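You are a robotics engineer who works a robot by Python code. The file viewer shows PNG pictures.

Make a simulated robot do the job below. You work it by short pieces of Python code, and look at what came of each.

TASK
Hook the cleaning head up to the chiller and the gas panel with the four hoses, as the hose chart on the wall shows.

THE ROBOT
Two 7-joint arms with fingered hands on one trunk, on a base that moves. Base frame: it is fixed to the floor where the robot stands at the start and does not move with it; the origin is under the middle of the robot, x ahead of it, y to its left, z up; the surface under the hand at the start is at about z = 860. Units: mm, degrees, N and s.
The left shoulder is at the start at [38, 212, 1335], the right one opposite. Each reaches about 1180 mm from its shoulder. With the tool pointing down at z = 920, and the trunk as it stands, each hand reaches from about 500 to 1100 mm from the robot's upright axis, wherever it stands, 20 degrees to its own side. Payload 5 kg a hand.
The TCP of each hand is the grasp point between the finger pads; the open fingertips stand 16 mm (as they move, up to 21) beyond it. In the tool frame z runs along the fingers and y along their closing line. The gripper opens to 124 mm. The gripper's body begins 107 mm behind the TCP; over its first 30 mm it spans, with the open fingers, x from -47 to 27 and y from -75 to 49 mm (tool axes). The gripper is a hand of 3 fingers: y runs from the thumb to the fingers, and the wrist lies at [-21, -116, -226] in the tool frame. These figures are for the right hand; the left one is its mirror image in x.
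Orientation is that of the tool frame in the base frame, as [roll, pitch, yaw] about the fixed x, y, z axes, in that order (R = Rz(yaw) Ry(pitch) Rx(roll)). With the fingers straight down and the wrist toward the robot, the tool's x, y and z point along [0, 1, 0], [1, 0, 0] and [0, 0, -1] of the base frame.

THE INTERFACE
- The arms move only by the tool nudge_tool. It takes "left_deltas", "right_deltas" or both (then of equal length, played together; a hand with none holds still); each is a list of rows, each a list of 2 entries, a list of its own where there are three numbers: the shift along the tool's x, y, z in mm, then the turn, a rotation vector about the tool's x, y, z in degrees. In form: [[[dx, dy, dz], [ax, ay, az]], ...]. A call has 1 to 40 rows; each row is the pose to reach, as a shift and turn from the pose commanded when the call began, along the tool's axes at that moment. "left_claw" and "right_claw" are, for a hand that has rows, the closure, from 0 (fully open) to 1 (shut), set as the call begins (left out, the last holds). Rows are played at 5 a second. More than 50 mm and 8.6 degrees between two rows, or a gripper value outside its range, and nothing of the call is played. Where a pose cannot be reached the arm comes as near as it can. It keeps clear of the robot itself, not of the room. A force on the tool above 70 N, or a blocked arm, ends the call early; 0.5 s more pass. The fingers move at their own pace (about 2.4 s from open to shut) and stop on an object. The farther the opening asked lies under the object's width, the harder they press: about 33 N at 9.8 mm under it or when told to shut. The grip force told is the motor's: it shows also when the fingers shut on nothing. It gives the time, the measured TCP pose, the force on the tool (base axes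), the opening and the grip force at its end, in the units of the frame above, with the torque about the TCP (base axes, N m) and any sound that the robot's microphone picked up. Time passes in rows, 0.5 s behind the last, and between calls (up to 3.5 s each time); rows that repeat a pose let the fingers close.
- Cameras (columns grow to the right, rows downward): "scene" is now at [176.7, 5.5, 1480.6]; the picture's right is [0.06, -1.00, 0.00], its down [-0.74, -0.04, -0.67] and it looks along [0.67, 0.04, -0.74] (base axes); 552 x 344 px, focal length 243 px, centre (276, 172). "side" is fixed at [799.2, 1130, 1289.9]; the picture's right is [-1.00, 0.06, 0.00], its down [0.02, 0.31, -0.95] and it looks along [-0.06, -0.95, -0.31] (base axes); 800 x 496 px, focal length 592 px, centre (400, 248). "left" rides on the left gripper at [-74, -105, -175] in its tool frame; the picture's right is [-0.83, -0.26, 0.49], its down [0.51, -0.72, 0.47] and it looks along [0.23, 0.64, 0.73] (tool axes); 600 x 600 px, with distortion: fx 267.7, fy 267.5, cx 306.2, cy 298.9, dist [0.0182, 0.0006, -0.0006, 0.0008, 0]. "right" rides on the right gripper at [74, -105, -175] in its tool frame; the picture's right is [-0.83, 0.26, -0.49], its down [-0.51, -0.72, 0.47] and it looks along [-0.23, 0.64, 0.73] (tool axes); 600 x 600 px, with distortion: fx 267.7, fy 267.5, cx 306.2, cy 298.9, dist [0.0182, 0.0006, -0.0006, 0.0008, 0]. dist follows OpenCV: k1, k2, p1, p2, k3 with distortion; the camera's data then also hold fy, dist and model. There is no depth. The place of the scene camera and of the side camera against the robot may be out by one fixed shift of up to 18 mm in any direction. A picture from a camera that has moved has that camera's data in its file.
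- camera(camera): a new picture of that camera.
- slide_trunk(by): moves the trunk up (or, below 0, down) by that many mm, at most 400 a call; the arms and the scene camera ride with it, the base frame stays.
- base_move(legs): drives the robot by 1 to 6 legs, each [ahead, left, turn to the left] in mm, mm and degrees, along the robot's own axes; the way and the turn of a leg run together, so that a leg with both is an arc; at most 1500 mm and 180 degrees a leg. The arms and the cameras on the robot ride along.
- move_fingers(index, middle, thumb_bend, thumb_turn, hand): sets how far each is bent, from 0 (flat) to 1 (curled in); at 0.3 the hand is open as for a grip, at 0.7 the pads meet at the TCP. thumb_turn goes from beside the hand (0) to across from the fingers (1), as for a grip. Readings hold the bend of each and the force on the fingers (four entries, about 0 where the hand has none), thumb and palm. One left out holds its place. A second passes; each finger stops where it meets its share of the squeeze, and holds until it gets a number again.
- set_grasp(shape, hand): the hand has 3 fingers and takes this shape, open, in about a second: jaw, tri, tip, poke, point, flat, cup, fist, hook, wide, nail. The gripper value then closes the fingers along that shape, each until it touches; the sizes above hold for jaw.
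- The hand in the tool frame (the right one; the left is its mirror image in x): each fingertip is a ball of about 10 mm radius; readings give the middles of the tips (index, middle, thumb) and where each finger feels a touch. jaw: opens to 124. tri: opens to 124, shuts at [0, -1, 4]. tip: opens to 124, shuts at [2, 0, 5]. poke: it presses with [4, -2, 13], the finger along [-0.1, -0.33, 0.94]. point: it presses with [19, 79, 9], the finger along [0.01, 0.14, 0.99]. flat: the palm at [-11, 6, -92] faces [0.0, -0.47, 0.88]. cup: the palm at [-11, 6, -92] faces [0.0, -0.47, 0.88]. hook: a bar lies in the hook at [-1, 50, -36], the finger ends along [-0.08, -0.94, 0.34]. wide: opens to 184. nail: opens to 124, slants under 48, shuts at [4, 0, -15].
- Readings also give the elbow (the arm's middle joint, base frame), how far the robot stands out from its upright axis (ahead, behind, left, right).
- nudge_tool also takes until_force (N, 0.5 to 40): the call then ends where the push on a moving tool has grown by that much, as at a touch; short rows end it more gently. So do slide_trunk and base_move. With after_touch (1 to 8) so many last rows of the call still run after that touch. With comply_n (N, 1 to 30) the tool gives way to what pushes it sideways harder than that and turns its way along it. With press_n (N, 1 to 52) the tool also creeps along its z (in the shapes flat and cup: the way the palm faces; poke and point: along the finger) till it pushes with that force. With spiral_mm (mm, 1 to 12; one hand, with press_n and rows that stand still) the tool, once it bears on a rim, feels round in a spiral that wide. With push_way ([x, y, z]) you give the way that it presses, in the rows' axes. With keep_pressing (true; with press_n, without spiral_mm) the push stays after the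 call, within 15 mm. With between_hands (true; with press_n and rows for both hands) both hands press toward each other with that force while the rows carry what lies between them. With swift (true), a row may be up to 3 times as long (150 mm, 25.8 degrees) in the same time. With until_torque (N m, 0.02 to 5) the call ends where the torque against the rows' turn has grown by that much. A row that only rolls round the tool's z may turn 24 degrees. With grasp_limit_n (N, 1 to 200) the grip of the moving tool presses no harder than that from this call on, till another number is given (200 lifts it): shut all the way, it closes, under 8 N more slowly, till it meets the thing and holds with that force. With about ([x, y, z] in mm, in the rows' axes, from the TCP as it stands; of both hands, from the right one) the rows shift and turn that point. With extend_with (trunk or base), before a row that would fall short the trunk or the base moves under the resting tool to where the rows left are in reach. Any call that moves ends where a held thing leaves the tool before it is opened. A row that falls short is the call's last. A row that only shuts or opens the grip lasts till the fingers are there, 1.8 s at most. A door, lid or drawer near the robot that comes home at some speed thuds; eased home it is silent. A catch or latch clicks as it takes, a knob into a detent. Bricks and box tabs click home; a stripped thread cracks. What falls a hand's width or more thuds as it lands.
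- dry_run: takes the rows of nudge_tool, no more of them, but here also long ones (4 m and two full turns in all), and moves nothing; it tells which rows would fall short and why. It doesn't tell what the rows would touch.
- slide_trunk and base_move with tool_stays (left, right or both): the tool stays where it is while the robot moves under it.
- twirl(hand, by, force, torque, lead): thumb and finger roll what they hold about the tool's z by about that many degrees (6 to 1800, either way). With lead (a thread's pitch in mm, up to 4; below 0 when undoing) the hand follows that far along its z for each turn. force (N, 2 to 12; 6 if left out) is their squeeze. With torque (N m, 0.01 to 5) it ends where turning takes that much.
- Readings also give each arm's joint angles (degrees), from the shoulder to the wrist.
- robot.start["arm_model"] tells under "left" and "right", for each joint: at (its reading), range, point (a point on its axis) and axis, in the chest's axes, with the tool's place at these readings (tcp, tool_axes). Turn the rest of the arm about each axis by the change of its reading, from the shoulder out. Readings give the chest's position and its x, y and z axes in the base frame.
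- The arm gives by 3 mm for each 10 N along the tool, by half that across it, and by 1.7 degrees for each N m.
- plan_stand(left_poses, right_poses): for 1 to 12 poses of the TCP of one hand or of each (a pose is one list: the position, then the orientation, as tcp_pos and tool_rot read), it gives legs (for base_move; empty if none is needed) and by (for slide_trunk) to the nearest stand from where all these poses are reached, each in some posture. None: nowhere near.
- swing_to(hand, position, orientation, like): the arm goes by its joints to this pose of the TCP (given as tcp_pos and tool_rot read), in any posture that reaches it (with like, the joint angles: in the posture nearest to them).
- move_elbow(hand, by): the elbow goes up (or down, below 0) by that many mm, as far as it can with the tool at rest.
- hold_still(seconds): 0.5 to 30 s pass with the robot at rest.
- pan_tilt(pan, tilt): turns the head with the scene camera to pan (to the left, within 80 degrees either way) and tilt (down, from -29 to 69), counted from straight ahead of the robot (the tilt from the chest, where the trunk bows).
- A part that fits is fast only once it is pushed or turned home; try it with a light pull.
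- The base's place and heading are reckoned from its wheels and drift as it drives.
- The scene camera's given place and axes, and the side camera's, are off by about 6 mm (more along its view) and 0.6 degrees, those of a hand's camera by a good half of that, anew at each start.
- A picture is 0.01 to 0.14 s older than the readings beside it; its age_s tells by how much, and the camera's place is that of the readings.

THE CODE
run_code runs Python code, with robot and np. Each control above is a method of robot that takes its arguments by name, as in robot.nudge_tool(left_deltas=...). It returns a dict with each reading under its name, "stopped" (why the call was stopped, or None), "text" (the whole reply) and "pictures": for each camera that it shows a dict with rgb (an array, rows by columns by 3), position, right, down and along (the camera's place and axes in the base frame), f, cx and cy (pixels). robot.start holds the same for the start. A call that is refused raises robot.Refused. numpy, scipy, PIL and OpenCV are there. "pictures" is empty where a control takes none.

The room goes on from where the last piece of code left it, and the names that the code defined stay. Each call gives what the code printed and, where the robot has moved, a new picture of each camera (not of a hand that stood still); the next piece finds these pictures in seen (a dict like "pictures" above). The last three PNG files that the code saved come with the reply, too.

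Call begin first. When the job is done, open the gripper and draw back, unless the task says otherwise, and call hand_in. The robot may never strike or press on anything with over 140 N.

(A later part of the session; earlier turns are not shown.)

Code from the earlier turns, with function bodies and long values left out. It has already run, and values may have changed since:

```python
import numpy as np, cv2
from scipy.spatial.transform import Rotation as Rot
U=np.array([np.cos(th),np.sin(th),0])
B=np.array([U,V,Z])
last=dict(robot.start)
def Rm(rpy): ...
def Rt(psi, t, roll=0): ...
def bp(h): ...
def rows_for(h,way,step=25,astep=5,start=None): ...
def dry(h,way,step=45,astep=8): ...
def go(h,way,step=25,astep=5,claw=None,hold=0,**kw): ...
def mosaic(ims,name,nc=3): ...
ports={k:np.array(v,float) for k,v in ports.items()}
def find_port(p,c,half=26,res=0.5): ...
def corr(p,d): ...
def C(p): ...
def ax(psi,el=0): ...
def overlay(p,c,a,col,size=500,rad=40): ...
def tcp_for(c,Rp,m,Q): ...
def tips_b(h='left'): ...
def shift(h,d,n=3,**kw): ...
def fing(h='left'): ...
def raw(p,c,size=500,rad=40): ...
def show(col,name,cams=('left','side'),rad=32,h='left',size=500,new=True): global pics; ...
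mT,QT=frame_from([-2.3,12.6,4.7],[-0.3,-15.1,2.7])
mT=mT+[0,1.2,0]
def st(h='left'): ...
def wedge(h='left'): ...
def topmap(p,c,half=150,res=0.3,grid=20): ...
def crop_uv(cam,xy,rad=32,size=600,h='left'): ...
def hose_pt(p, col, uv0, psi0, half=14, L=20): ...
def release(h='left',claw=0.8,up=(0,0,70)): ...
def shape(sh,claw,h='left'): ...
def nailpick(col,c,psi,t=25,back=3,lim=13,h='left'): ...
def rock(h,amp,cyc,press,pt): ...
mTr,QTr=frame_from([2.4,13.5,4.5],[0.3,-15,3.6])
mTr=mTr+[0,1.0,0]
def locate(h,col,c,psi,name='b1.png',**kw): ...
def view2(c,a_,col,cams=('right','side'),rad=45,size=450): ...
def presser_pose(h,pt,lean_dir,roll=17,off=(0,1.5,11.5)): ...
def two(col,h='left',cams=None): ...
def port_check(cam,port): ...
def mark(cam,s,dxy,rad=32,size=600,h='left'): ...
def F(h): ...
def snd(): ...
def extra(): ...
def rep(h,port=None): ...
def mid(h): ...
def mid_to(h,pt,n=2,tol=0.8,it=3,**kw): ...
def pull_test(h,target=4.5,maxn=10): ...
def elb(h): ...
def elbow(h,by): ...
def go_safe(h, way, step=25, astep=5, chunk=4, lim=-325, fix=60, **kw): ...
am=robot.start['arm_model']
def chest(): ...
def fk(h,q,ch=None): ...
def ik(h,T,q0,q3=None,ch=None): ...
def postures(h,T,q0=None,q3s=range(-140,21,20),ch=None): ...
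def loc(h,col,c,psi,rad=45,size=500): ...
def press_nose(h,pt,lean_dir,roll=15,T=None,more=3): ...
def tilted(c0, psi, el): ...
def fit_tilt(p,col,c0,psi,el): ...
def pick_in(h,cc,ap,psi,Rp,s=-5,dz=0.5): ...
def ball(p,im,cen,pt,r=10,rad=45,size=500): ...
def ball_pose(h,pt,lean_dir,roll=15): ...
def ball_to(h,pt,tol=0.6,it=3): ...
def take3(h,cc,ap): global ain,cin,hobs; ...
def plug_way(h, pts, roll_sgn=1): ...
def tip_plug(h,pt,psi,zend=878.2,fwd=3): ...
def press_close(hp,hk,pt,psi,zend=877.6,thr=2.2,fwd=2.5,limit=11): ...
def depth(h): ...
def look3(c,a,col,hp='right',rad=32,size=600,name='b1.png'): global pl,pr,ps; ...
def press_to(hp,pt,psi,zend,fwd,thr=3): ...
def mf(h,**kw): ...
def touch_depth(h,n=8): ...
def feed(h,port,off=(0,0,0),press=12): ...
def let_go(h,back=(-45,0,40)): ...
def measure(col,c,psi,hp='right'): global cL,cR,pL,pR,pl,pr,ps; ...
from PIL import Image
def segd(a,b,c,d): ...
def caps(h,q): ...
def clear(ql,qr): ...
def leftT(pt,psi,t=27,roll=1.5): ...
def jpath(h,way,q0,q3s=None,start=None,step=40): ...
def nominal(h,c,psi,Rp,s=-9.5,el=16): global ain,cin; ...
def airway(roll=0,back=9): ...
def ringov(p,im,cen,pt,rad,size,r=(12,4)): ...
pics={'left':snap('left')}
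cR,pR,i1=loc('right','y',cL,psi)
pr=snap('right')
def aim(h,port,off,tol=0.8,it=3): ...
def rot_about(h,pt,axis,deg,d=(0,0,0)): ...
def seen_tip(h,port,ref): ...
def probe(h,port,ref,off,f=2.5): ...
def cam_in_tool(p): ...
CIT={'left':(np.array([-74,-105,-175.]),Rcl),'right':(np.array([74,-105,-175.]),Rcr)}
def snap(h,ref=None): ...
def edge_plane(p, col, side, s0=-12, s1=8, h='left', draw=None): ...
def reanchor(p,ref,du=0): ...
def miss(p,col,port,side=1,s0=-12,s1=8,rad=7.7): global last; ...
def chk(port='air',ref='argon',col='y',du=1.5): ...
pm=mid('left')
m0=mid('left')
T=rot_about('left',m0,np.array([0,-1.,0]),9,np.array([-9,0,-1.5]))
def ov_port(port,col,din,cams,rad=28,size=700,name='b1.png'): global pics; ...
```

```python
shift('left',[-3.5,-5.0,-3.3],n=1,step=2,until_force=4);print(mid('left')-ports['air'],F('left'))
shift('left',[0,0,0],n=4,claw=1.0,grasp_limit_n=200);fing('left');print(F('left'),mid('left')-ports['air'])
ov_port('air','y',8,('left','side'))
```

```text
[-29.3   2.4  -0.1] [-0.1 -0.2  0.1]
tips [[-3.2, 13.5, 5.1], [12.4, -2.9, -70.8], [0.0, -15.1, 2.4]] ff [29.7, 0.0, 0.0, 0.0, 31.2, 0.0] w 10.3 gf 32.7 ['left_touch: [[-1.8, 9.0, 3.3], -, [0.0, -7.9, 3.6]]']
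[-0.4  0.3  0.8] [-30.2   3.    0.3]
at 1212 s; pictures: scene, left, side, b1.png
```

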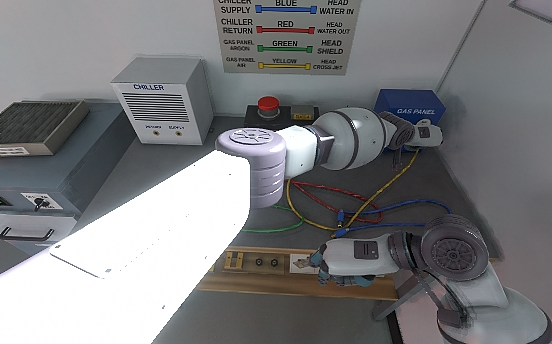

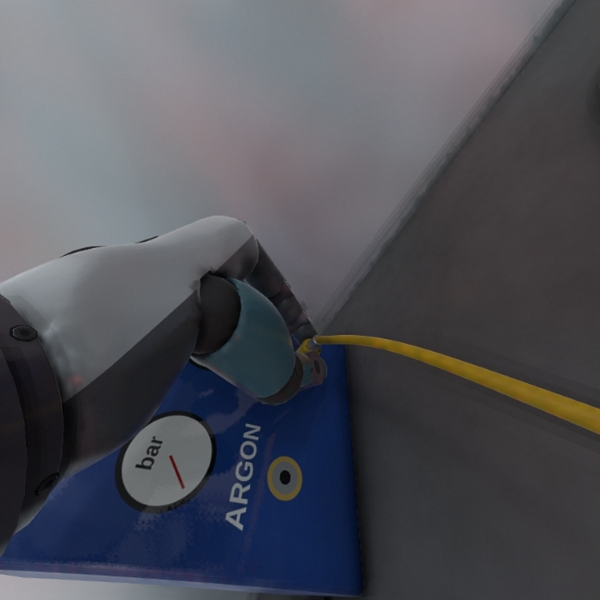

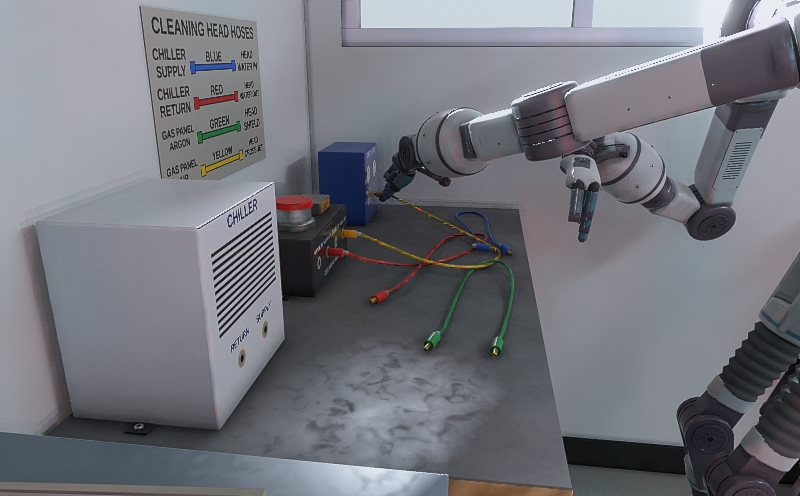

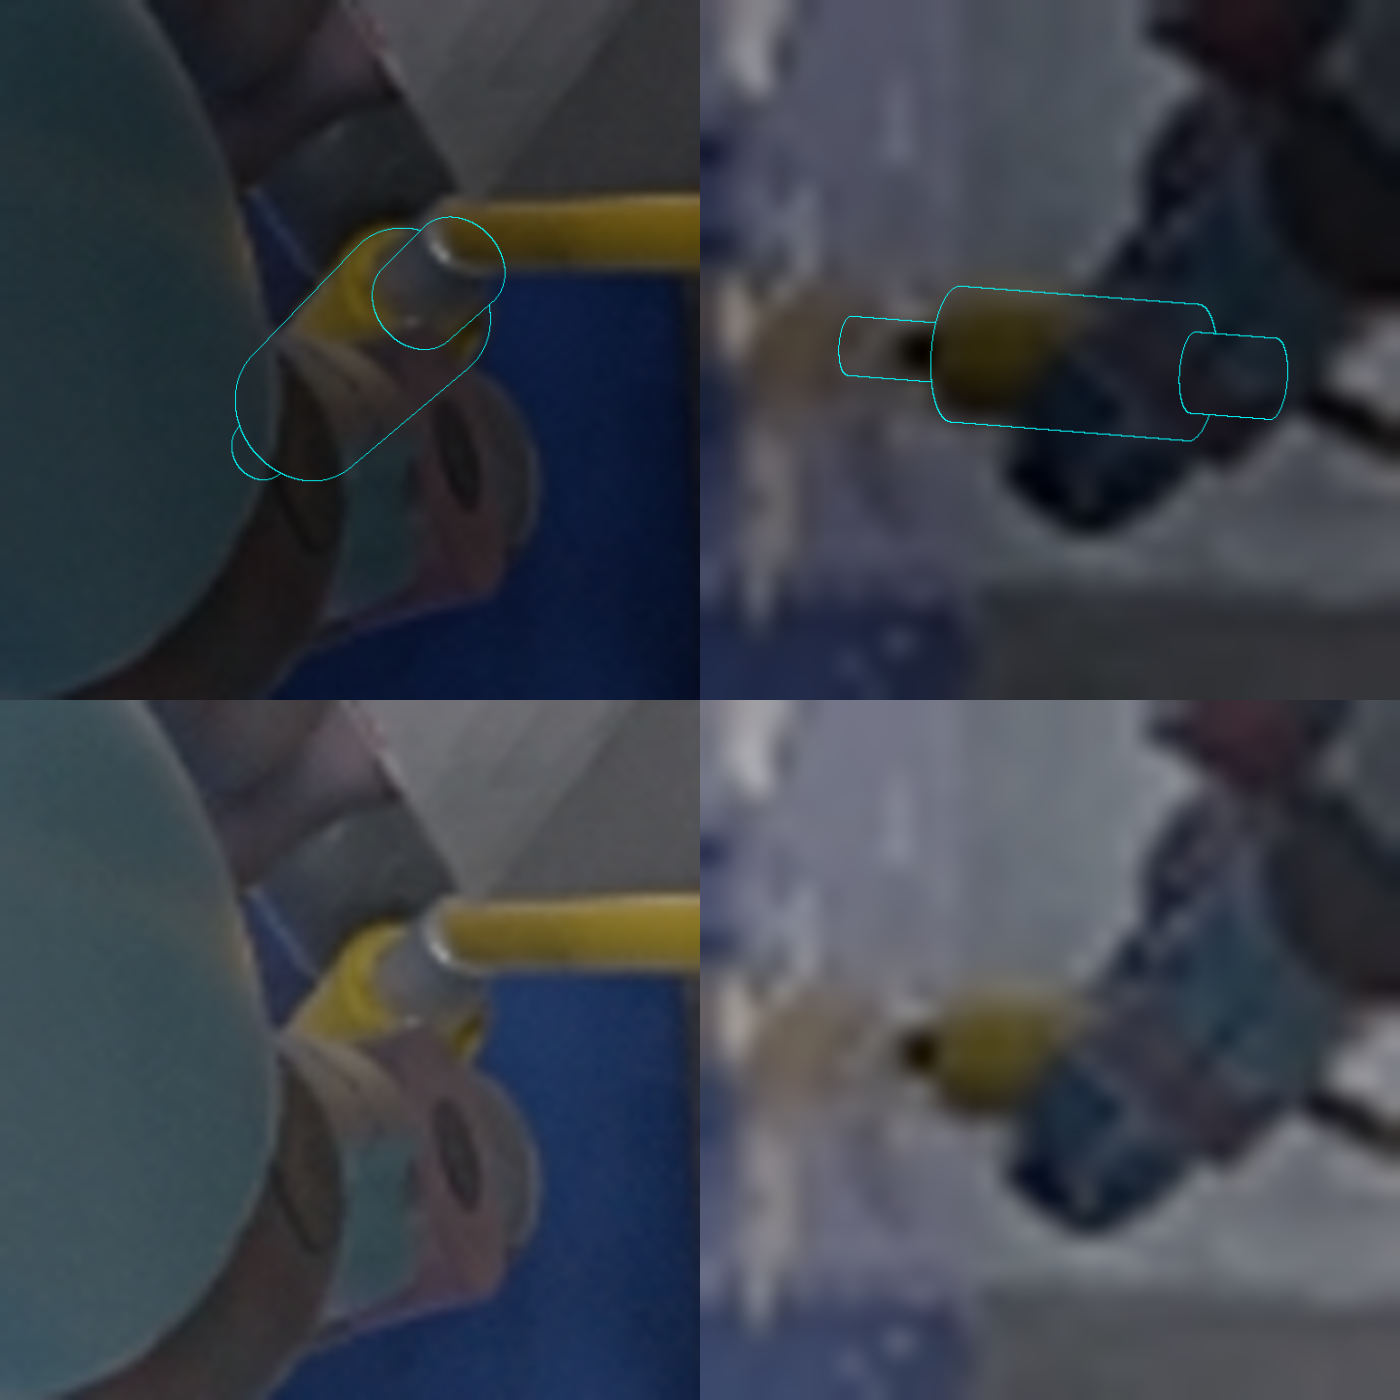

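```python
shift('left',[0,0,0],n=10,press_n=28,way=[1,0,0]);rep('left');fing('left');print(mid('left')-ports['air'])
snapped=any('snap' in l or 'click' in l for l in last['text'].split('\n'));print('snap',snapped)
if snapped: pull_test('left')
ov_port('air','y',13.5,('left','side'))
```

```text
tcp [ 849.4 -295.5  920.7] tip  F [-29.6   6.5  -0.5] T [ 0.1  0.1 -0.1] ff [32.4, 0.1, 0.1, 0.1, 39.0, 0.1] w 10.9 t 1214.8 ['heard: snap']
tips [[-2.5, 13.1, 3.9], [12.2, -2.1, -71.2], [-5.1, -15.6, 2.6]] ff [32.4, 0.1, 0.1, 0.1, 39.0, 0.1] w 10.9 gf 33.1 ['left_touch: [[-2.8, 7.9, 3.8], -, [-4.6, -9.2, 3.6]]', 'heard: snap']
[-22.6  -1.7   1.8]
snap True
 pull F [-12.3  -0.8   0.7] mid [ 847.9 -294.1  914.3] []
 pull F [-0.  -2.9  0. ] mid [ 847.2 -294.   914.2] []
 pull F [ 3.  -4.4 -0.4] mid [ 848.1 -294.8  914.4] []
 pull F [ 4.7 -3.9  0.6] mid [ 848.  -294.6  914.4] []
at 1218 s; pictures: scene, left, side, b1.png
```

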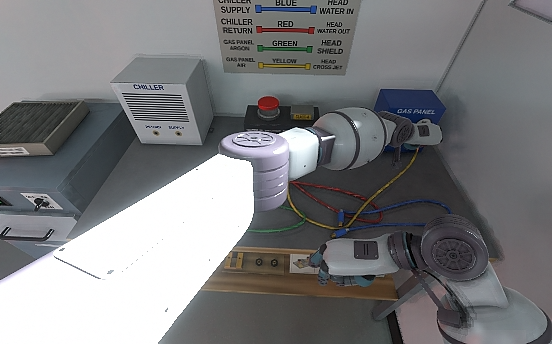

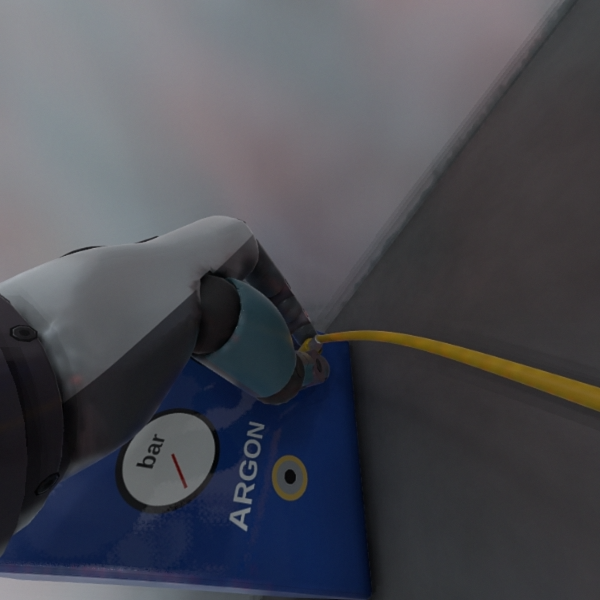

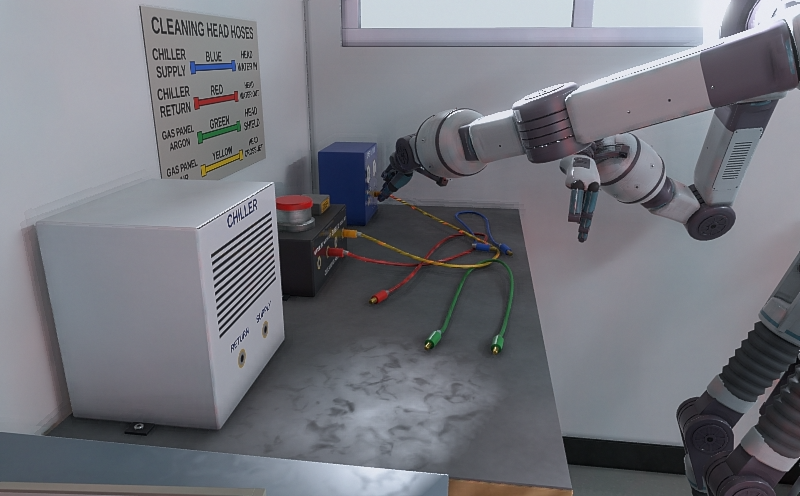

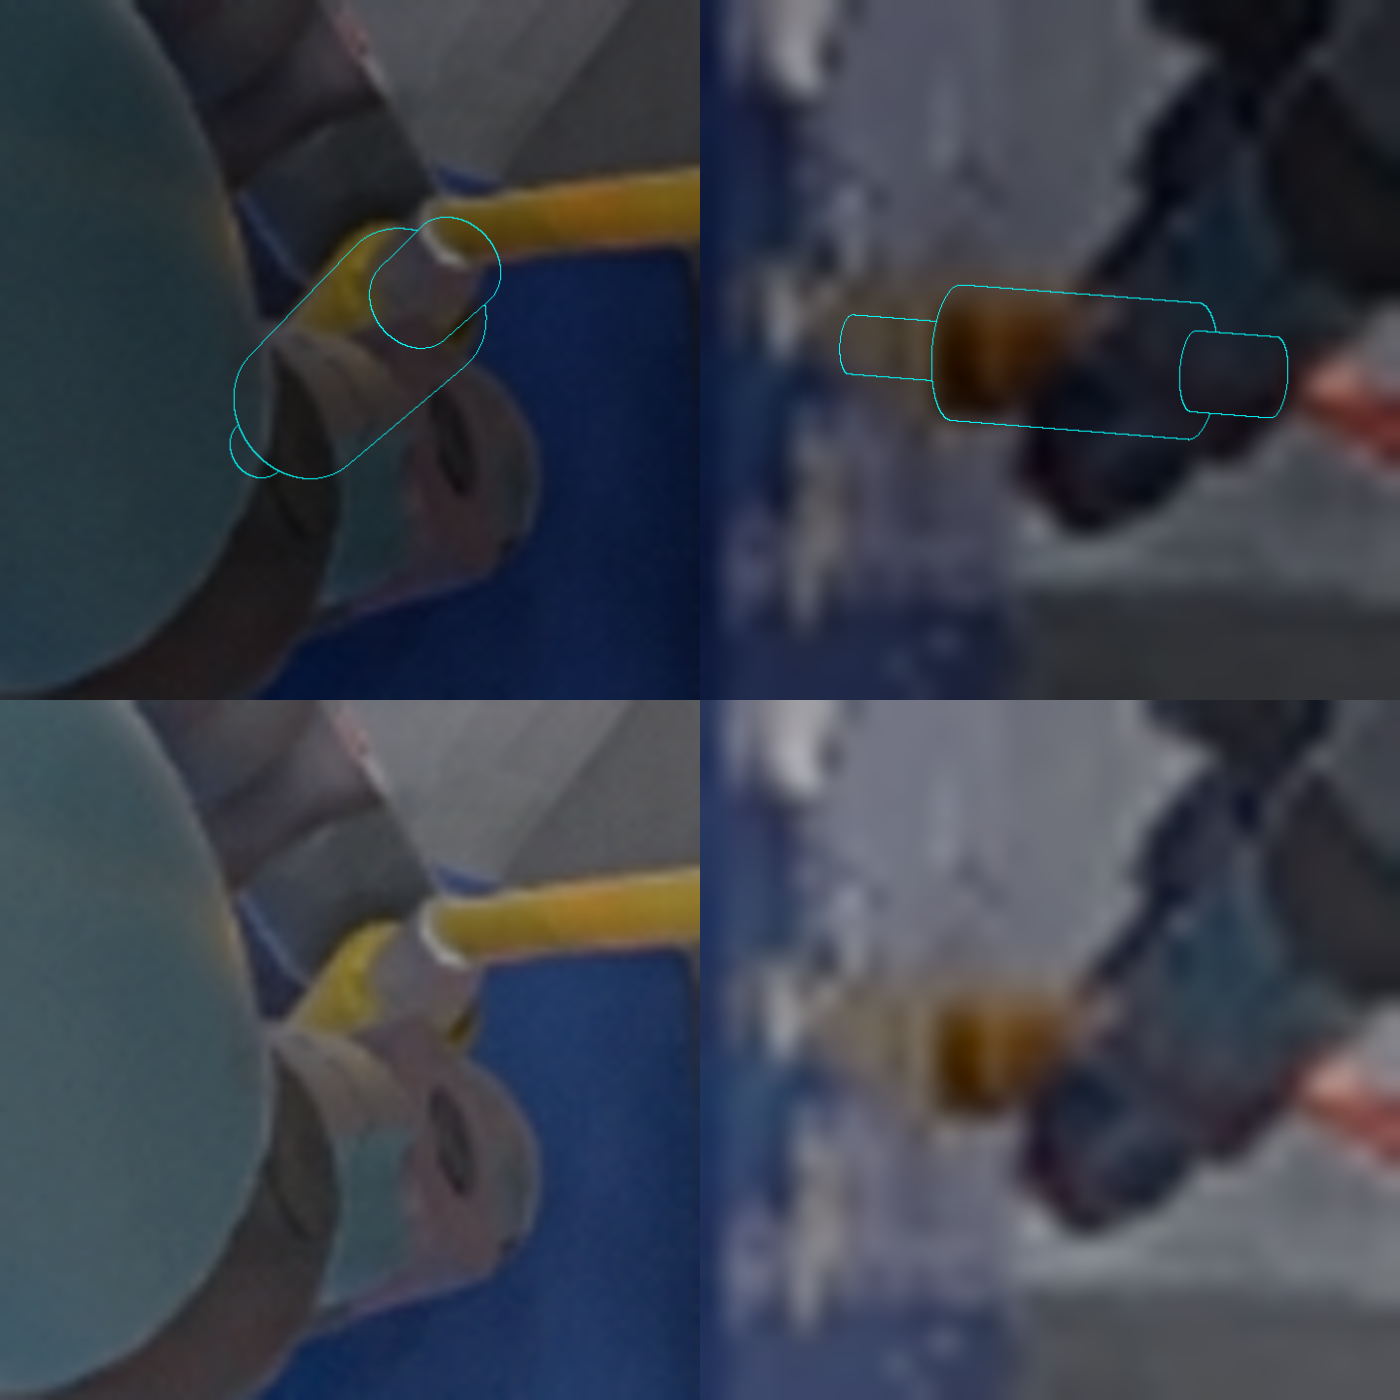

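```python
let_go('left');REF={}
ov_port('air','y',13.5,('left','side'),rad=35,size=500,name='b2.png')
go('left',[leftT((720,-120,975),-5,35,0),leftT((690,150,1000),0,25,0),leftT((660,450,1010),0,10,0)],step=40,astep=6);st('left')
pl=snap('left');pc=snap('scene');ps=snap('side')
Image.fromarray(np.hstack([topmap(pc,[680,330,864],300,0.7),topmap(pc,[680,-130,864],300,0.7)])).save('b1.png')
```

```text
tcp [ 848.3 -290.9  918.2] tip  F [ 0.3  0.2 -0.7] T [ 0. -0. -0.] ff [0.1, 0.0, 0.1, 0.0, 0.0, 0.0] w 30.4 t 1219.2 []
tcp [ 797.8 -287.   988.9] tip  F [ 0.9 -0.3  0.5] T [-0.  0.  0.] ff [0.1, 0.1, 0.0, 0.0, 0.0, 0.0] w 29.7 t 1222.2 []
left uvz [ 663.   449.7 1015.5] F [-0.5 -0.3 -0.2] w 29.7 gf 0.0 elb [ 246.  787. 1281.] j [92, 67, -84, 99, 118, -55, -70] t 1226.7
at 1227 s; pictures: scene, left, side, b2.png, b1.png
```

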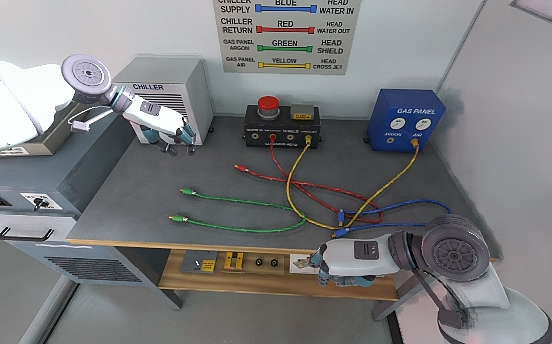

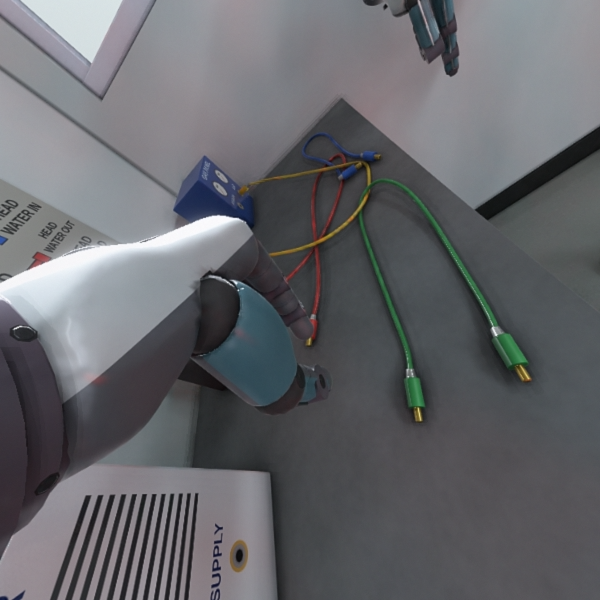

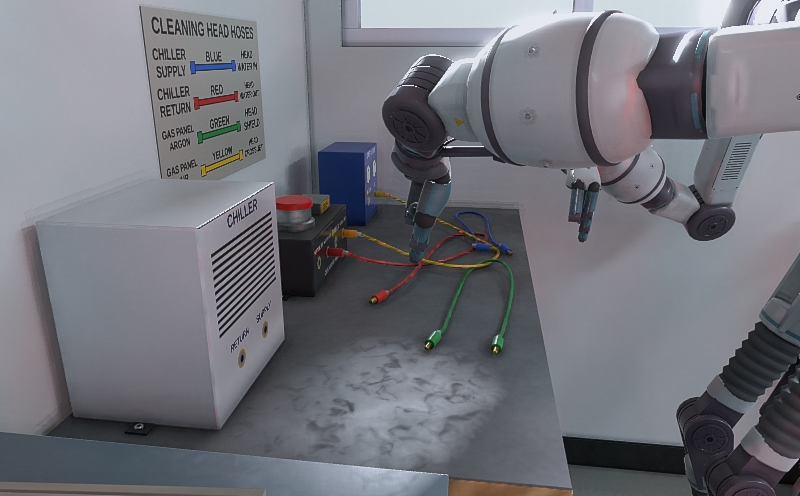

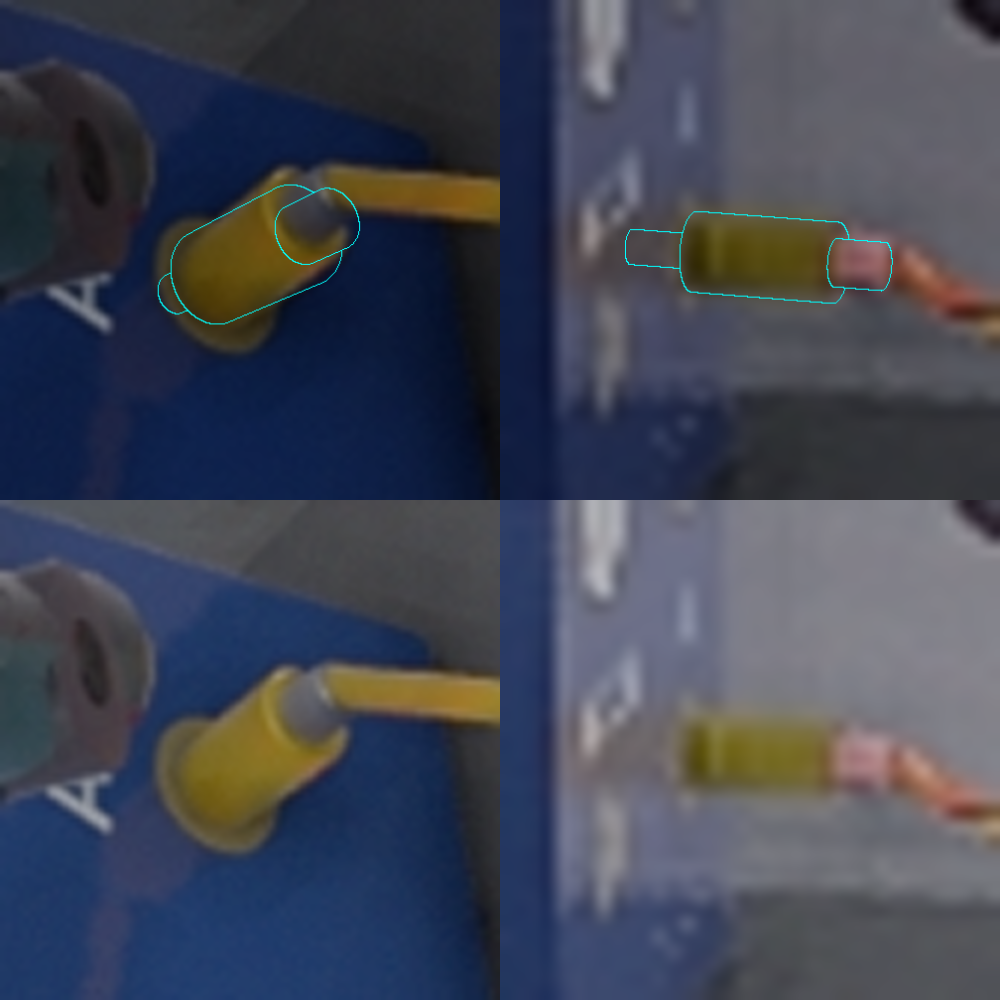

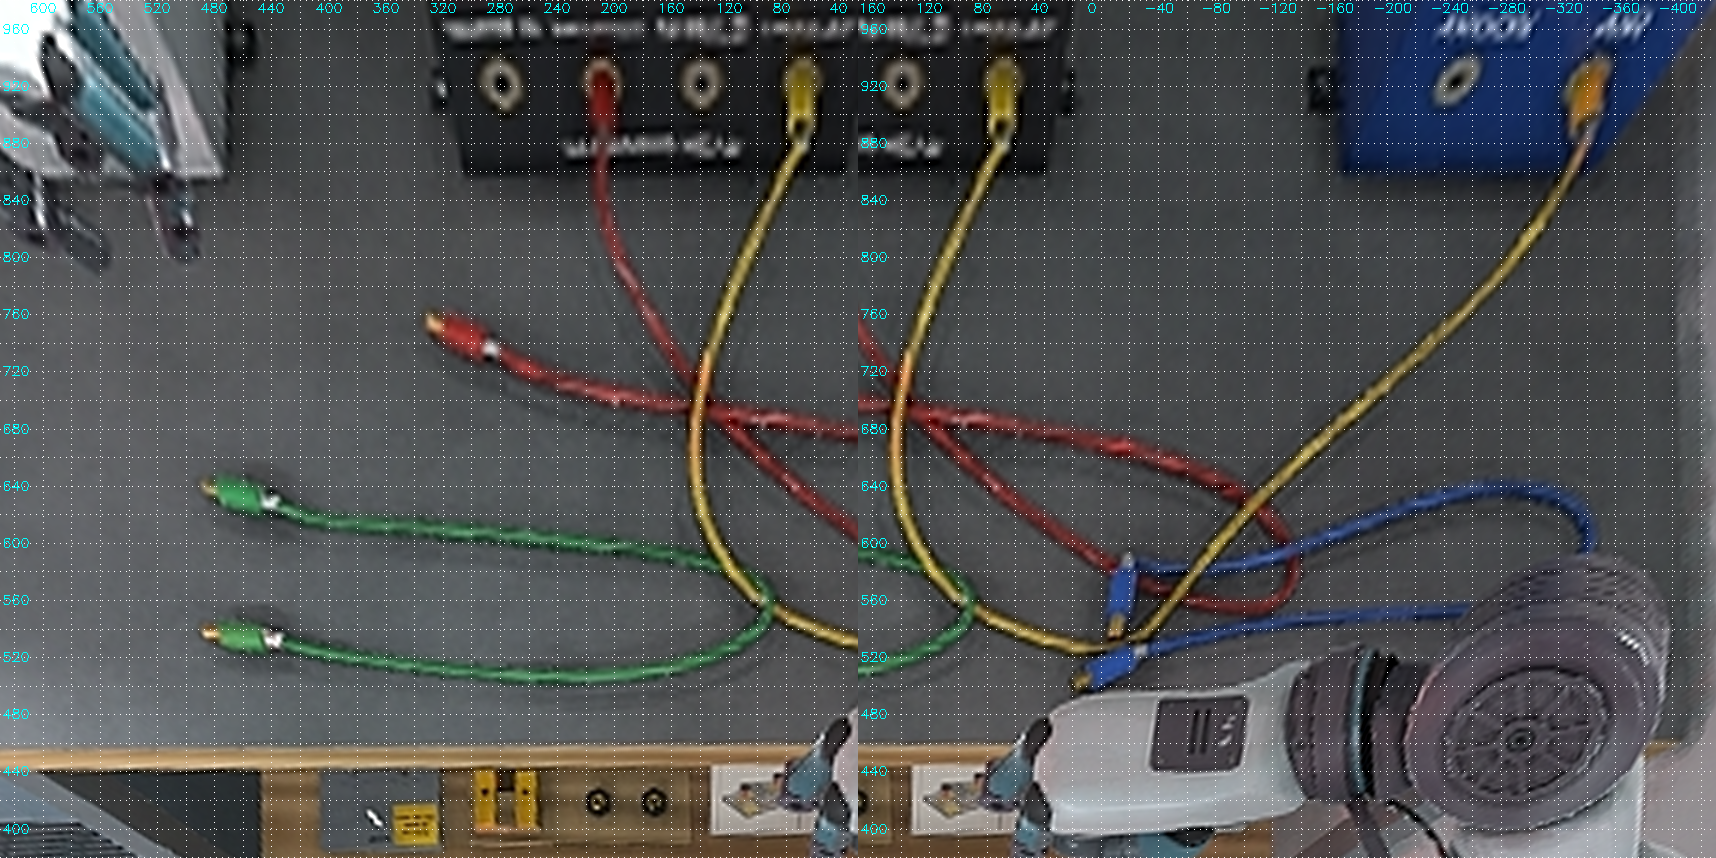

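```python
def rd(h): return np.array(last[h+'_tcp_pos'],float),Rm(last[h+'_tool_rot'])
def blend(A,Bq,w):
    return A[0]+w*(Bq[0]-A[0]),A[1]@Rot.from_rotvec(w*Rot.from_matrix(A[1].T@Bq[1]).as_rotvec()).as_matrix()
est={h:rd(h) for h in ('left','right')};fresh={'left':True,'right':True}
def pose(h): return est[h][0].copy(),est[h][1].copy()
def upd(r,keep=False):
    global last
    last=dict(last);last.update(r)
    for h in est:
        q=rd(h)
        if np.linalg.norm(q[0]-est[h][0])>5.5 or np.degrees(Rot.from_matrix(q[1].T@est[h][1]).magnitude())>1.5: est[h]=q;fresh[h]=True
    return r
def nudge(h,rows,**kw):
    p0,R0=pose(h);f0=np.linalg.norm(last[h+'_contact_force']);r=upd(robot.nudge_tool(**{h+'_deltas':rows},**kw));q=rd(h)
    d,a_=rows[-1];P=(p0+R0@np.array(d),R0@Rot.from_rotvec(np.radians(a_)).as_matrix())
    free=not r['stopped'] and 'press_n' not in kw and 'out of reach' not in r['text'] and max(f0,np.linalg.norm(last[h+'_contact_force']))<5
    size=np.linalg.norm(d)+3*np.linalg.norm(a_)
    est[h]=blend(P,q,min(0.75,0.12+size/100)) if free and np.linalg.norm(P[0]-q[0])<6 else q
    fresh[h]=fresh[h] or size>15 or not free
    if r['stopped']: print('STOPPED',r['stopped'][:110])
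    if 'out of reach' in r['text']: print([l for l in extra() if 'reach' in l])
    return r
def go(h,way,step=25,astep=5,claw=None,hold=0,**kw):
    rows=rows_for(h,way,step,astep); rows+= [rows[-1]]*hold
    assert len(rows)<=40,len(rows)
    if claw is not None: kw[h+'_claw']=claw
    return nudge(h,rows,**kw)
def shift(h,d,n=3,**kw):
    p_,R_=bp(h);d=np.array(d,float);k=max(1,int(np.ceil(np.linalg.norm(d)/kw.pop('step',10))))
    rows=[[(R_.T@d*i/k).tolist(),[0,0,0]] for i in range(1,k+1)];rows+=[rows[-1]]*n
    if 'claw' in kw: kw[h+'_claw']=kw.pop('claw')
    if 'way' in kw: kw['push_way']=(R_.T@np.array(kw.pop('way'),float)).tolist()
    return nudge(h,rows,**kw)
def snap(h,ref=None):
    r=robot.camera(camera=h);p=dict(r['pictures'][h]);p['name']=h
    if h in CIT:
        upd({k:v for k,v in r.items() if k!='pictures'})
        c0,Rc=CIT[h];Rcam=np.array([p['right'],p['down'],p['along']]).T@Rc.T
        if fresh[h]: est[h]=blend(est[h],(np.array(p['position'])-Rcam@c0,Rcam),0.45);fresh[h]=False
        def setp():
            tp,tR=pose(h);p['tp'],p['tR']=tp,tR;p['position']=tp+tR@c0;p['right'],p['down'],p['along']=(tR@Rc).T
        setp();ref=ref or REF.get(h)
        if ref:
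            uv,c_,s=find_port(C(p),ports[ref],20)
            if s>0.6 and np.linalg.norm(c_-ports[ref])<6: est[h]=(est[h][0]-B.T@(c_-ports[ref]),est[h][1]);setp();p['anch']=c_-ports[ref]
            else: print('no anchor',s,c_-ports[ref])
    return p
BALL={'right':np.array([4.6,1.4,4.3]),'left':np.array([-4.6,1.4,4.3])}
def ballp(h): p_,R_=bp(h);return p_+R_@BALL[h]
def ball_pose(h,pt,lean_dir,roll=15):
    R=Rt(lean_dir-90,0,-roll);return np.array(pt,float)-R@BALL[h],R
def midn(h): p_,R_=bp(h);return p_+R_@np.array([-1.3 if h=='left' else 1.3,0,4.6])
cg2,pg2,im=loc('left','g',[536,470],83);cg2,pg2,im=loc('left','g',cg2,pg2)
cg1,pg1,im1=loc('left','g',[634,470],80);cg1,pg1,im1=loc('left','g',cg1,pg1);mosaic([im,im1],'b1.png',2)
a=ax(pg2)
Tk=tcp_for(cg2-10*a+[0,0,5],Rt(pg2,27,1.5),mTr,QTr);print('right picker');postures('right',Tk,q0=[70,0,-60,80,60,-60,0],q3s=(-110,-90,-70,-50,-30))
Th=ball_pose('left',cg2+27*a+[0,0,10],pg2);print('left presser');postures('left',Th,q0=[30,30,-10,110,70,-90,-50],q3s=(-90,-60,-30,-10))
print(am['right']['range'],am['left']['range'])
```

```text
left sees [540.  460.4 868. ] 82.6 0.126
left sees [540.  460.4 868. ] 82.7 0.122
left sees [636.5 461.4 868. ] 74.7 0.075
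left sees [636.5 461.4 868. ] 74.8 0.075
right picker
[93, 4, -110, 105, 26, -76, 140] err 0.0 elb [ 494.  -63. 1202.] wr [ 406.  352. 1071.]
[72, 7, -90, 105, 14, -84, 118] err 0.0 elb [ 424.  -91. 1057.] wr [ 406.  352. 1071.]
[51, 4, -70, 105, 0, -87, 96] err 0.0 elb [312. -62. 942.] wr [ 406.  352. 1071.]
[30, -9, -50, 105, -17, -83, 70] err 0.0 elb [162.  34. 880.] wr [ 406.  352. 1071.]
[17, -22, -38, 105, -27, -75, 51] err 0.1 elb [ 61. 135. 896.] wr [ 406.  351. 1071.]
left presser
[82, 70, -90, 93, 137, -62, -99] err 0.0 elb [ 211.  797. 1248.] wr [ 591.  655. 1070.]
[59, 68, -60, 93, 127, -69, -92] err 0.0 elb [ 187.  791. 1189.] wr [ 591.  655. 1070.]
[39, 59, -30, 93, 113, -80, -85] err 0.0 elb [ 162.  761. 1103.] wr [ 591.  655. 1070.]
[32, 47, -10, 93, 100, -94, -81] err 0.0 elb [ 154.  702. 1018.] wr [ 591.  655. 1070.]
[[-66.0, 170.0], [-23.0, 147.0], [-147.0, 147.0], [2.0, 144.0], [-164.0, 164.0], [-115.0, 115.0], [-172.0, 172.0]] [[-66.0, 170.0], [-23.0, 147.0], [-147.0, 147.0], [2.0, 144.0], [-164.0, 164.0], [-115.0, 115.0], [-172.0, 172.0]]
at 1227 s; pictures: b1.png
```

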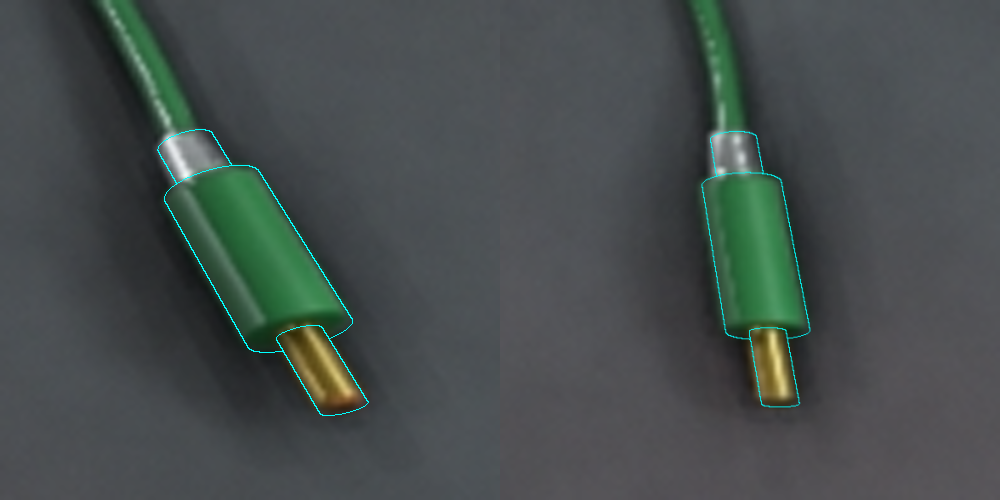

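```python
T=nominal('right',cg2,pg2,Rt(pg2,27,1.5));q0,e=ik('right',T,[72,7,-90,105,14,-84,118],-80)
def shway(roll): return plug_way('right',[((555,480,900),80,-10,0),((660,390,925),55,-3,roll*0.4),((770,240,925),20,0,roll*0.8),((825,160,915),3,0,roll),(ports['shield']+[-10,0,0],0,0,roll)],1)
for roll in (10,20,30):
    J=jpath('right',shway(roll),q0,start=T,step=50);print(roll,max(e for q,e,_ in J).round(1))
    for q,e,_ in J[::3]+J[-1:]: print('  ',q.round().astype(int).tolist(),round(e,1),fk('right',q)[2][[3,5]].round().tolist())
    postures('right',J[-1][2],q0=J[-1][0],q3s=(-90,-60,-30))
```

```text
10 0.0
   [61, 9, -79, 109, 3, -84, 111] 0.0 [[370.0, -101.0, 993.0], [399.0, 331.0, 1085.0]]
   [58, 10, -72, 108, -2, -90, 121] 0.0 [[357.0, -117.0, 982.0], [437.0, 304.0, 1093.0]]
   [57, 10, -66, 105, -7, -98, 132] 0.0 [[348.0, -120.0, 974.0], [481.0, 286.0, 1094.0]]
   [56, 9, -59, 99, -10, -105, 141] 0.0 [[348.0, -110.0, 974.0], [543.0, 269.0, 1093.0]]
   [57, 7, -53, 89, -12, -109, 149] 0.0 [[359.0, -96.0, 982.0], [617.0, 248.0, 1087.0]]
   [60, 6, -52, 83, -12, -107, 150] 0.0 [[373.0, -85.0, 995.0], [654.0, 245.0, 1086.0]]
[77, 14, -78, 83, 16, -106, 171] err 0.3 elb [ 445. -145. 1101.] wr [ 655.  245. 1086.]
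[65, 9, -60, 83, -3, -108, 157] err 0.0 elb [ 397. -111. 1024.] wr [ 654.  245. 1086.]
[48, -8, -30, 83, -37, -99, 132] err 0.0 elb [301.  19. 943.] wr [ 654.  245. 1086.]
20 0.0
   [61, 9, -79, 109, 3, -84, 111] 0.0 [[370.0, -101.0, 993.0], [399.0, 331.0, 1085.0]]
   [58, 10, -71, 108, 1, -90, 122] 0.0 [[355.0, -118.0, 981.0], [445.0, 300.0, 1098.0]]
   [56, 11, -63, 106, -2, -97, 133] 0.0 [[343.0, -123.0, 971.0], [492.0, 273.0, 1103.0]]
   [55, 10, -55, 100, -5, -103, 143] 0.0 [[340.0, -118.0, 968.0], [551.0, 246.0, 1106.0]]
   [55, 8, -49, 92, -6, -105, 152] 0.0 [[347.0, -108.0, 972.0], [618.0, 217.0, 1102.0]]
   [57, 7, -47, 86, -6, -103, 152] 0.0 [[361.0, -98.0, 984.0], [654.0, 213.0, 1100.0]]
[72, 16, -70, 86, 16, -102, 171] err 0.5 elb [ 424. -164. 1075.] wr [ 655.  213. 1100.]
[66, 13, -60, 86, 7, -103, 163] err 0.0 elb [ 399. -142. 1032.] wr [ 654.  213. 1100.]
[48, -5, -30, 86, -25, -99, 137] err 0.0 elb [306.  -9. 941.] wr [ 654.  213. 1100.]
30 0.0
   [61, 9, -79, 109, 3, -84, 111] 0.0 [[370.0, -101.0, 993.0], [399.0, 331.0, 1085.0]]
   [58, 10, -69, 108, 3, -90, 122] 0.0 [[354.0, -118.0, 980.0], [453.0, 296.0, 1103.0]]
   [55, 11, -60, 106, 2, -95, 133] 0.0 [[339.0, -127.0, 968.0], [503.0, 259.0, 1111.0]]
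   [53, 10, -51, 101, 1, -100, 145] 0.0 [[331.0, -125.0, 961.0], [560.0, 222.0, 1116.0]]
   [53, 9, -44, 95, 0, -100, 154] 0.0 [[333.0, -119.0, 962.0], [620.0, 184.0, 1110.0]]
   [55, 8, -43, 89, 0, -99, 155] 0.0 [[348.0, -110.0, 973.0], [654.0, 180.0, 1109.0]]
[68, 18, -62, 89, 17, -96, 171] err 0.7 elb [ 403. -180. 1050.] wr [ 655.  180. 1109.]
[66, 17, -60, 89, 15, -97, 169] err 0.0 elb [ 396. -173. 1039.] wr [ 654.  180. 1109.]
[48, -1, -30, 89, -14, -97, 142] err 0.0 elb [309. -40. 940.] wr [ 654.  180. 1109.]
at 1227 s; pictures: none, as the robot has not moved
```

```python
upd(robot.set_grasp(shape='poke',hand='left'));fing('left')
Th=ball_pose('left',cg2+36*a+[0,0,37],pg2)
go('left',[(Th[0]+[0,10,40],Th[1]),Th],step=25,hold=1);st('left')
upd(robot.set_grasp(shape='tip',hand='right'))
Tk=tcp_for(cg2-34*a+[0,0,48],Rt(pg2,27,1.5),mTr,QTr)
Tv=tcp_for([480,220,960],Rt(130,15,0),mTr,QTr)
print(dry('right',[Tv,Tk]))
go('right',[Tv],step=30,astep=6,claw=0.84);st('right')
go('right',[(Tk[0]+[0,-30,30],Tk[1]),Tk],step=25,astep=6,hold=1);st('right');fing('right')
measure('g',cg2,pg2,'left')
```

```text
tips [[-4.1, 4.2, 5.1], [13.1, -3.6, -53.8], [-18.9, -1.3, -43.2]] ff [0.0, 0.0, 0.0, 0.0, 0.0, 0.0] w 0.0 gf 0.0 []
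left uvz [546.3 498.6 907.4] F [ 0.2 -0.2 -0.6] w 0.0 gf 0.1 elb [ 197.  804. 1252.] j [80, 72, -85, 95, 136, -65, -96] t 1230.5
every row is in reach
right fingertips at the last pose, as now bent (base frame): [[670.0, 286.0, 914.0], [588.0, 279.0, 964.0], [541.0, 342.0, 918.0]]
right uvz [479.9 219.3 964.1] F [ 0.3  0.4 -0.8] w 21.8 gf 0.1 elb [ 186. -144.  884.] j [32, 12, -30, 130, 31, -95, 18] t 1233.9
right uvz [534.5 420.9 919.1] F [ 0.4 -0.8  0.2] w 19.0 gf 0.2 elb [231. -25. 901.] j [39, -1, -56, 111, -8, -90, 78] t 1236.7
tips [[2.5, 20.3, 4.5], [-12.6, -4.3, -56.0], [-0.4, -20.8, 3.3]] ff [0.0, 0.0, 0.0, 0.1, 0.0, 0.0] w 19.0 gf 0.2 []
right sees [539.1 460.9 868. ] 83.2 0.08
left sees [538.6 461.3 868. ] 79.3 0.337
ball [541.9 497.4 903.5]
at 1237 s; pictures: scene, right, left, side, b1.png
```

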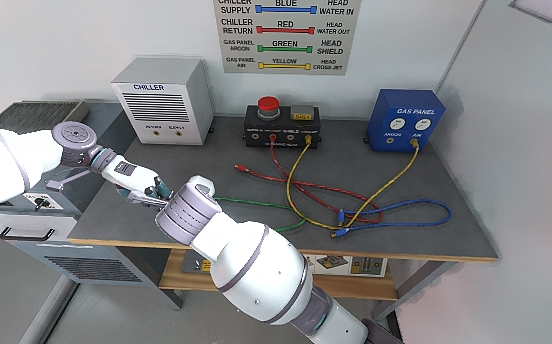

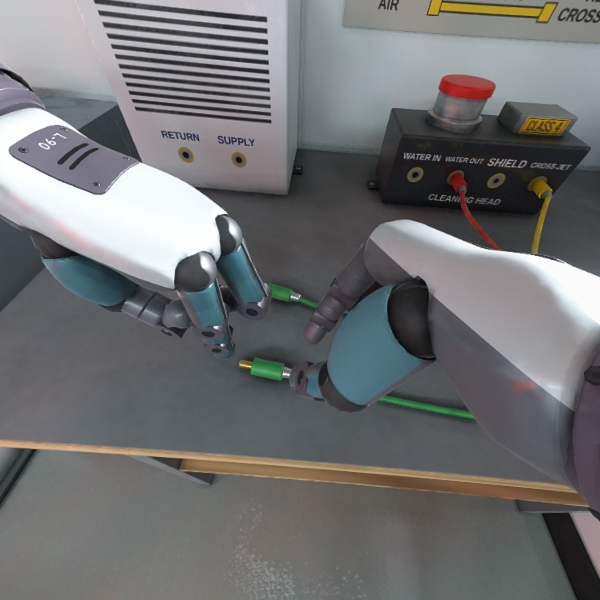

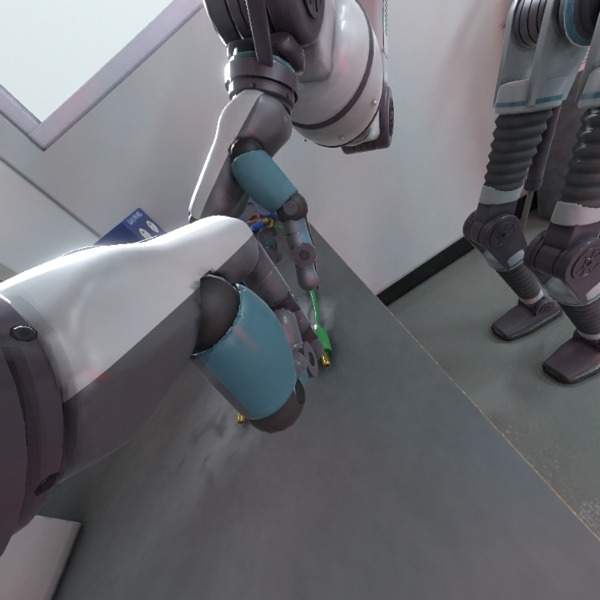

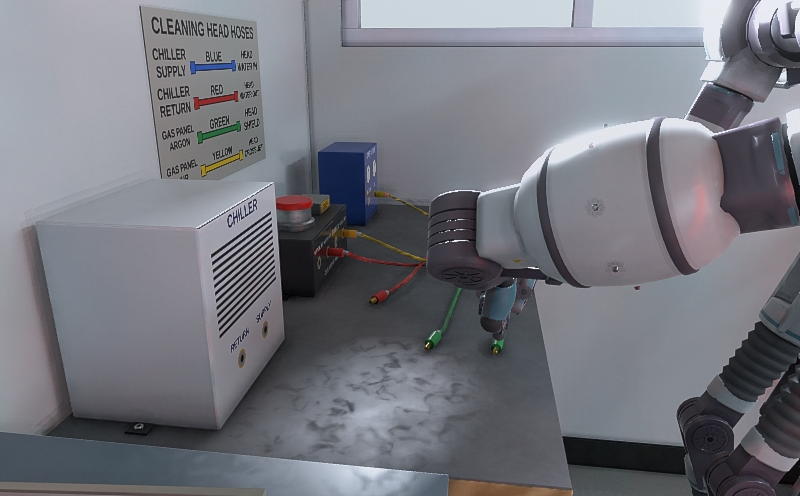

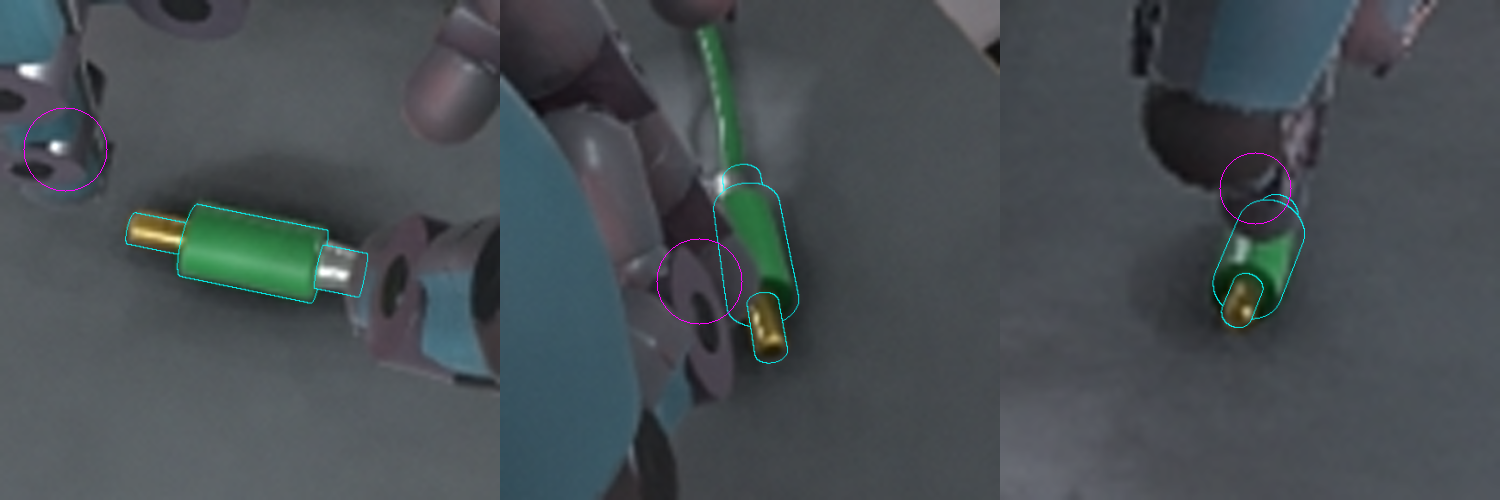

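```python
def pick_in(h,cc,ap,psi,Rp,s=-10,zt=873.6):
    m,Q=(mT,QT) if h=='left' else (mTr,QTr)
    pin=cc+s*ap;pin[2]=zt;T=tcp_for(pin,Rp,m,Q)
    go(h,[(T[0]-12*ax(psi)+[0,0,22],T[1]),(T[0]-2*ax(psi)+[0,0,5],T[1])],step=8,hold=1)
    go(h,[(T[0]+[0,0,1.2],T[1])],step=2,hold=1)
    for i in range(7):
        ff=last[h+'_finger forces']
        if max(ff[0],ff[4])>0.4: break
        shift(h,[0,0,-0.7],n=0)
    print('pin',pin,'mid',midn(h),mid(h),'F',F(h),last[h+'_finger forces'],i);return T
def ball_to(h,pt,step=4): shift(h,np.array(pt,float)-ballp(h),n=1,step=step);print('ball',ballp(h),tips_b(h)[0],last[h+'_finger forces'][0])
def press_by(h,dz,psi=0,fwd=0,lat=0):
    shift(h,fwd*ax(psi)+lat*ax(psi+90)+[0,0,-dz],n=0,step=0.7);t=[l for l in last['text'].split('\n') if l.startswith(h+'_touch')]
    print('ball',ballp(h),'f',last[h+'_finger forces'][0],F(h),last[h+'_fingertips'][0],t)
def look3(c,a,col,hp='right',rad=32,size=600,name='b1.png',dL=0,dR=0):
    global pl,pr,ps
    pl=snap('left');pr=snap('right');ps=snap('side');ft=ballp(hp)
    mosaic([ball(p,overlay(p,c+d,a,col,size,rad),c+d,ft,8,rad,size) for p,d in ((pl,dL),(pr,dR),(ps,0))]+[raw(p,c,size,rad) for p in (pl,pr,ps)],name,3)
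psi=83.0;a=ax(psi);cL=np.array([540.2,461.1,868]);
cc,ap=tilted(cR-2*a,psi,16)
pick_in('right',cc,ap,psi,Rt(psi,27,1.5),s=-10.5)
pt=cL+27*a;ball_to('left',[pt[0],pt[1],884])
look3(cR,a,'g','left',dL=cL-cR)
```

```text
pin [538.  451.7 873.6] mid [538.2 452.2 873.3] [537.2 451.5 873.5] F [0.  0.4 1.6] [0.8, 0.0, 0.0, 0.1, 0.1, 0.0] 1
ball [543.3 487.9 884.1] [544.4 488.2 884.1] 0.1
at 1242 s; pictures: scene, right, left, side, b1.png
```

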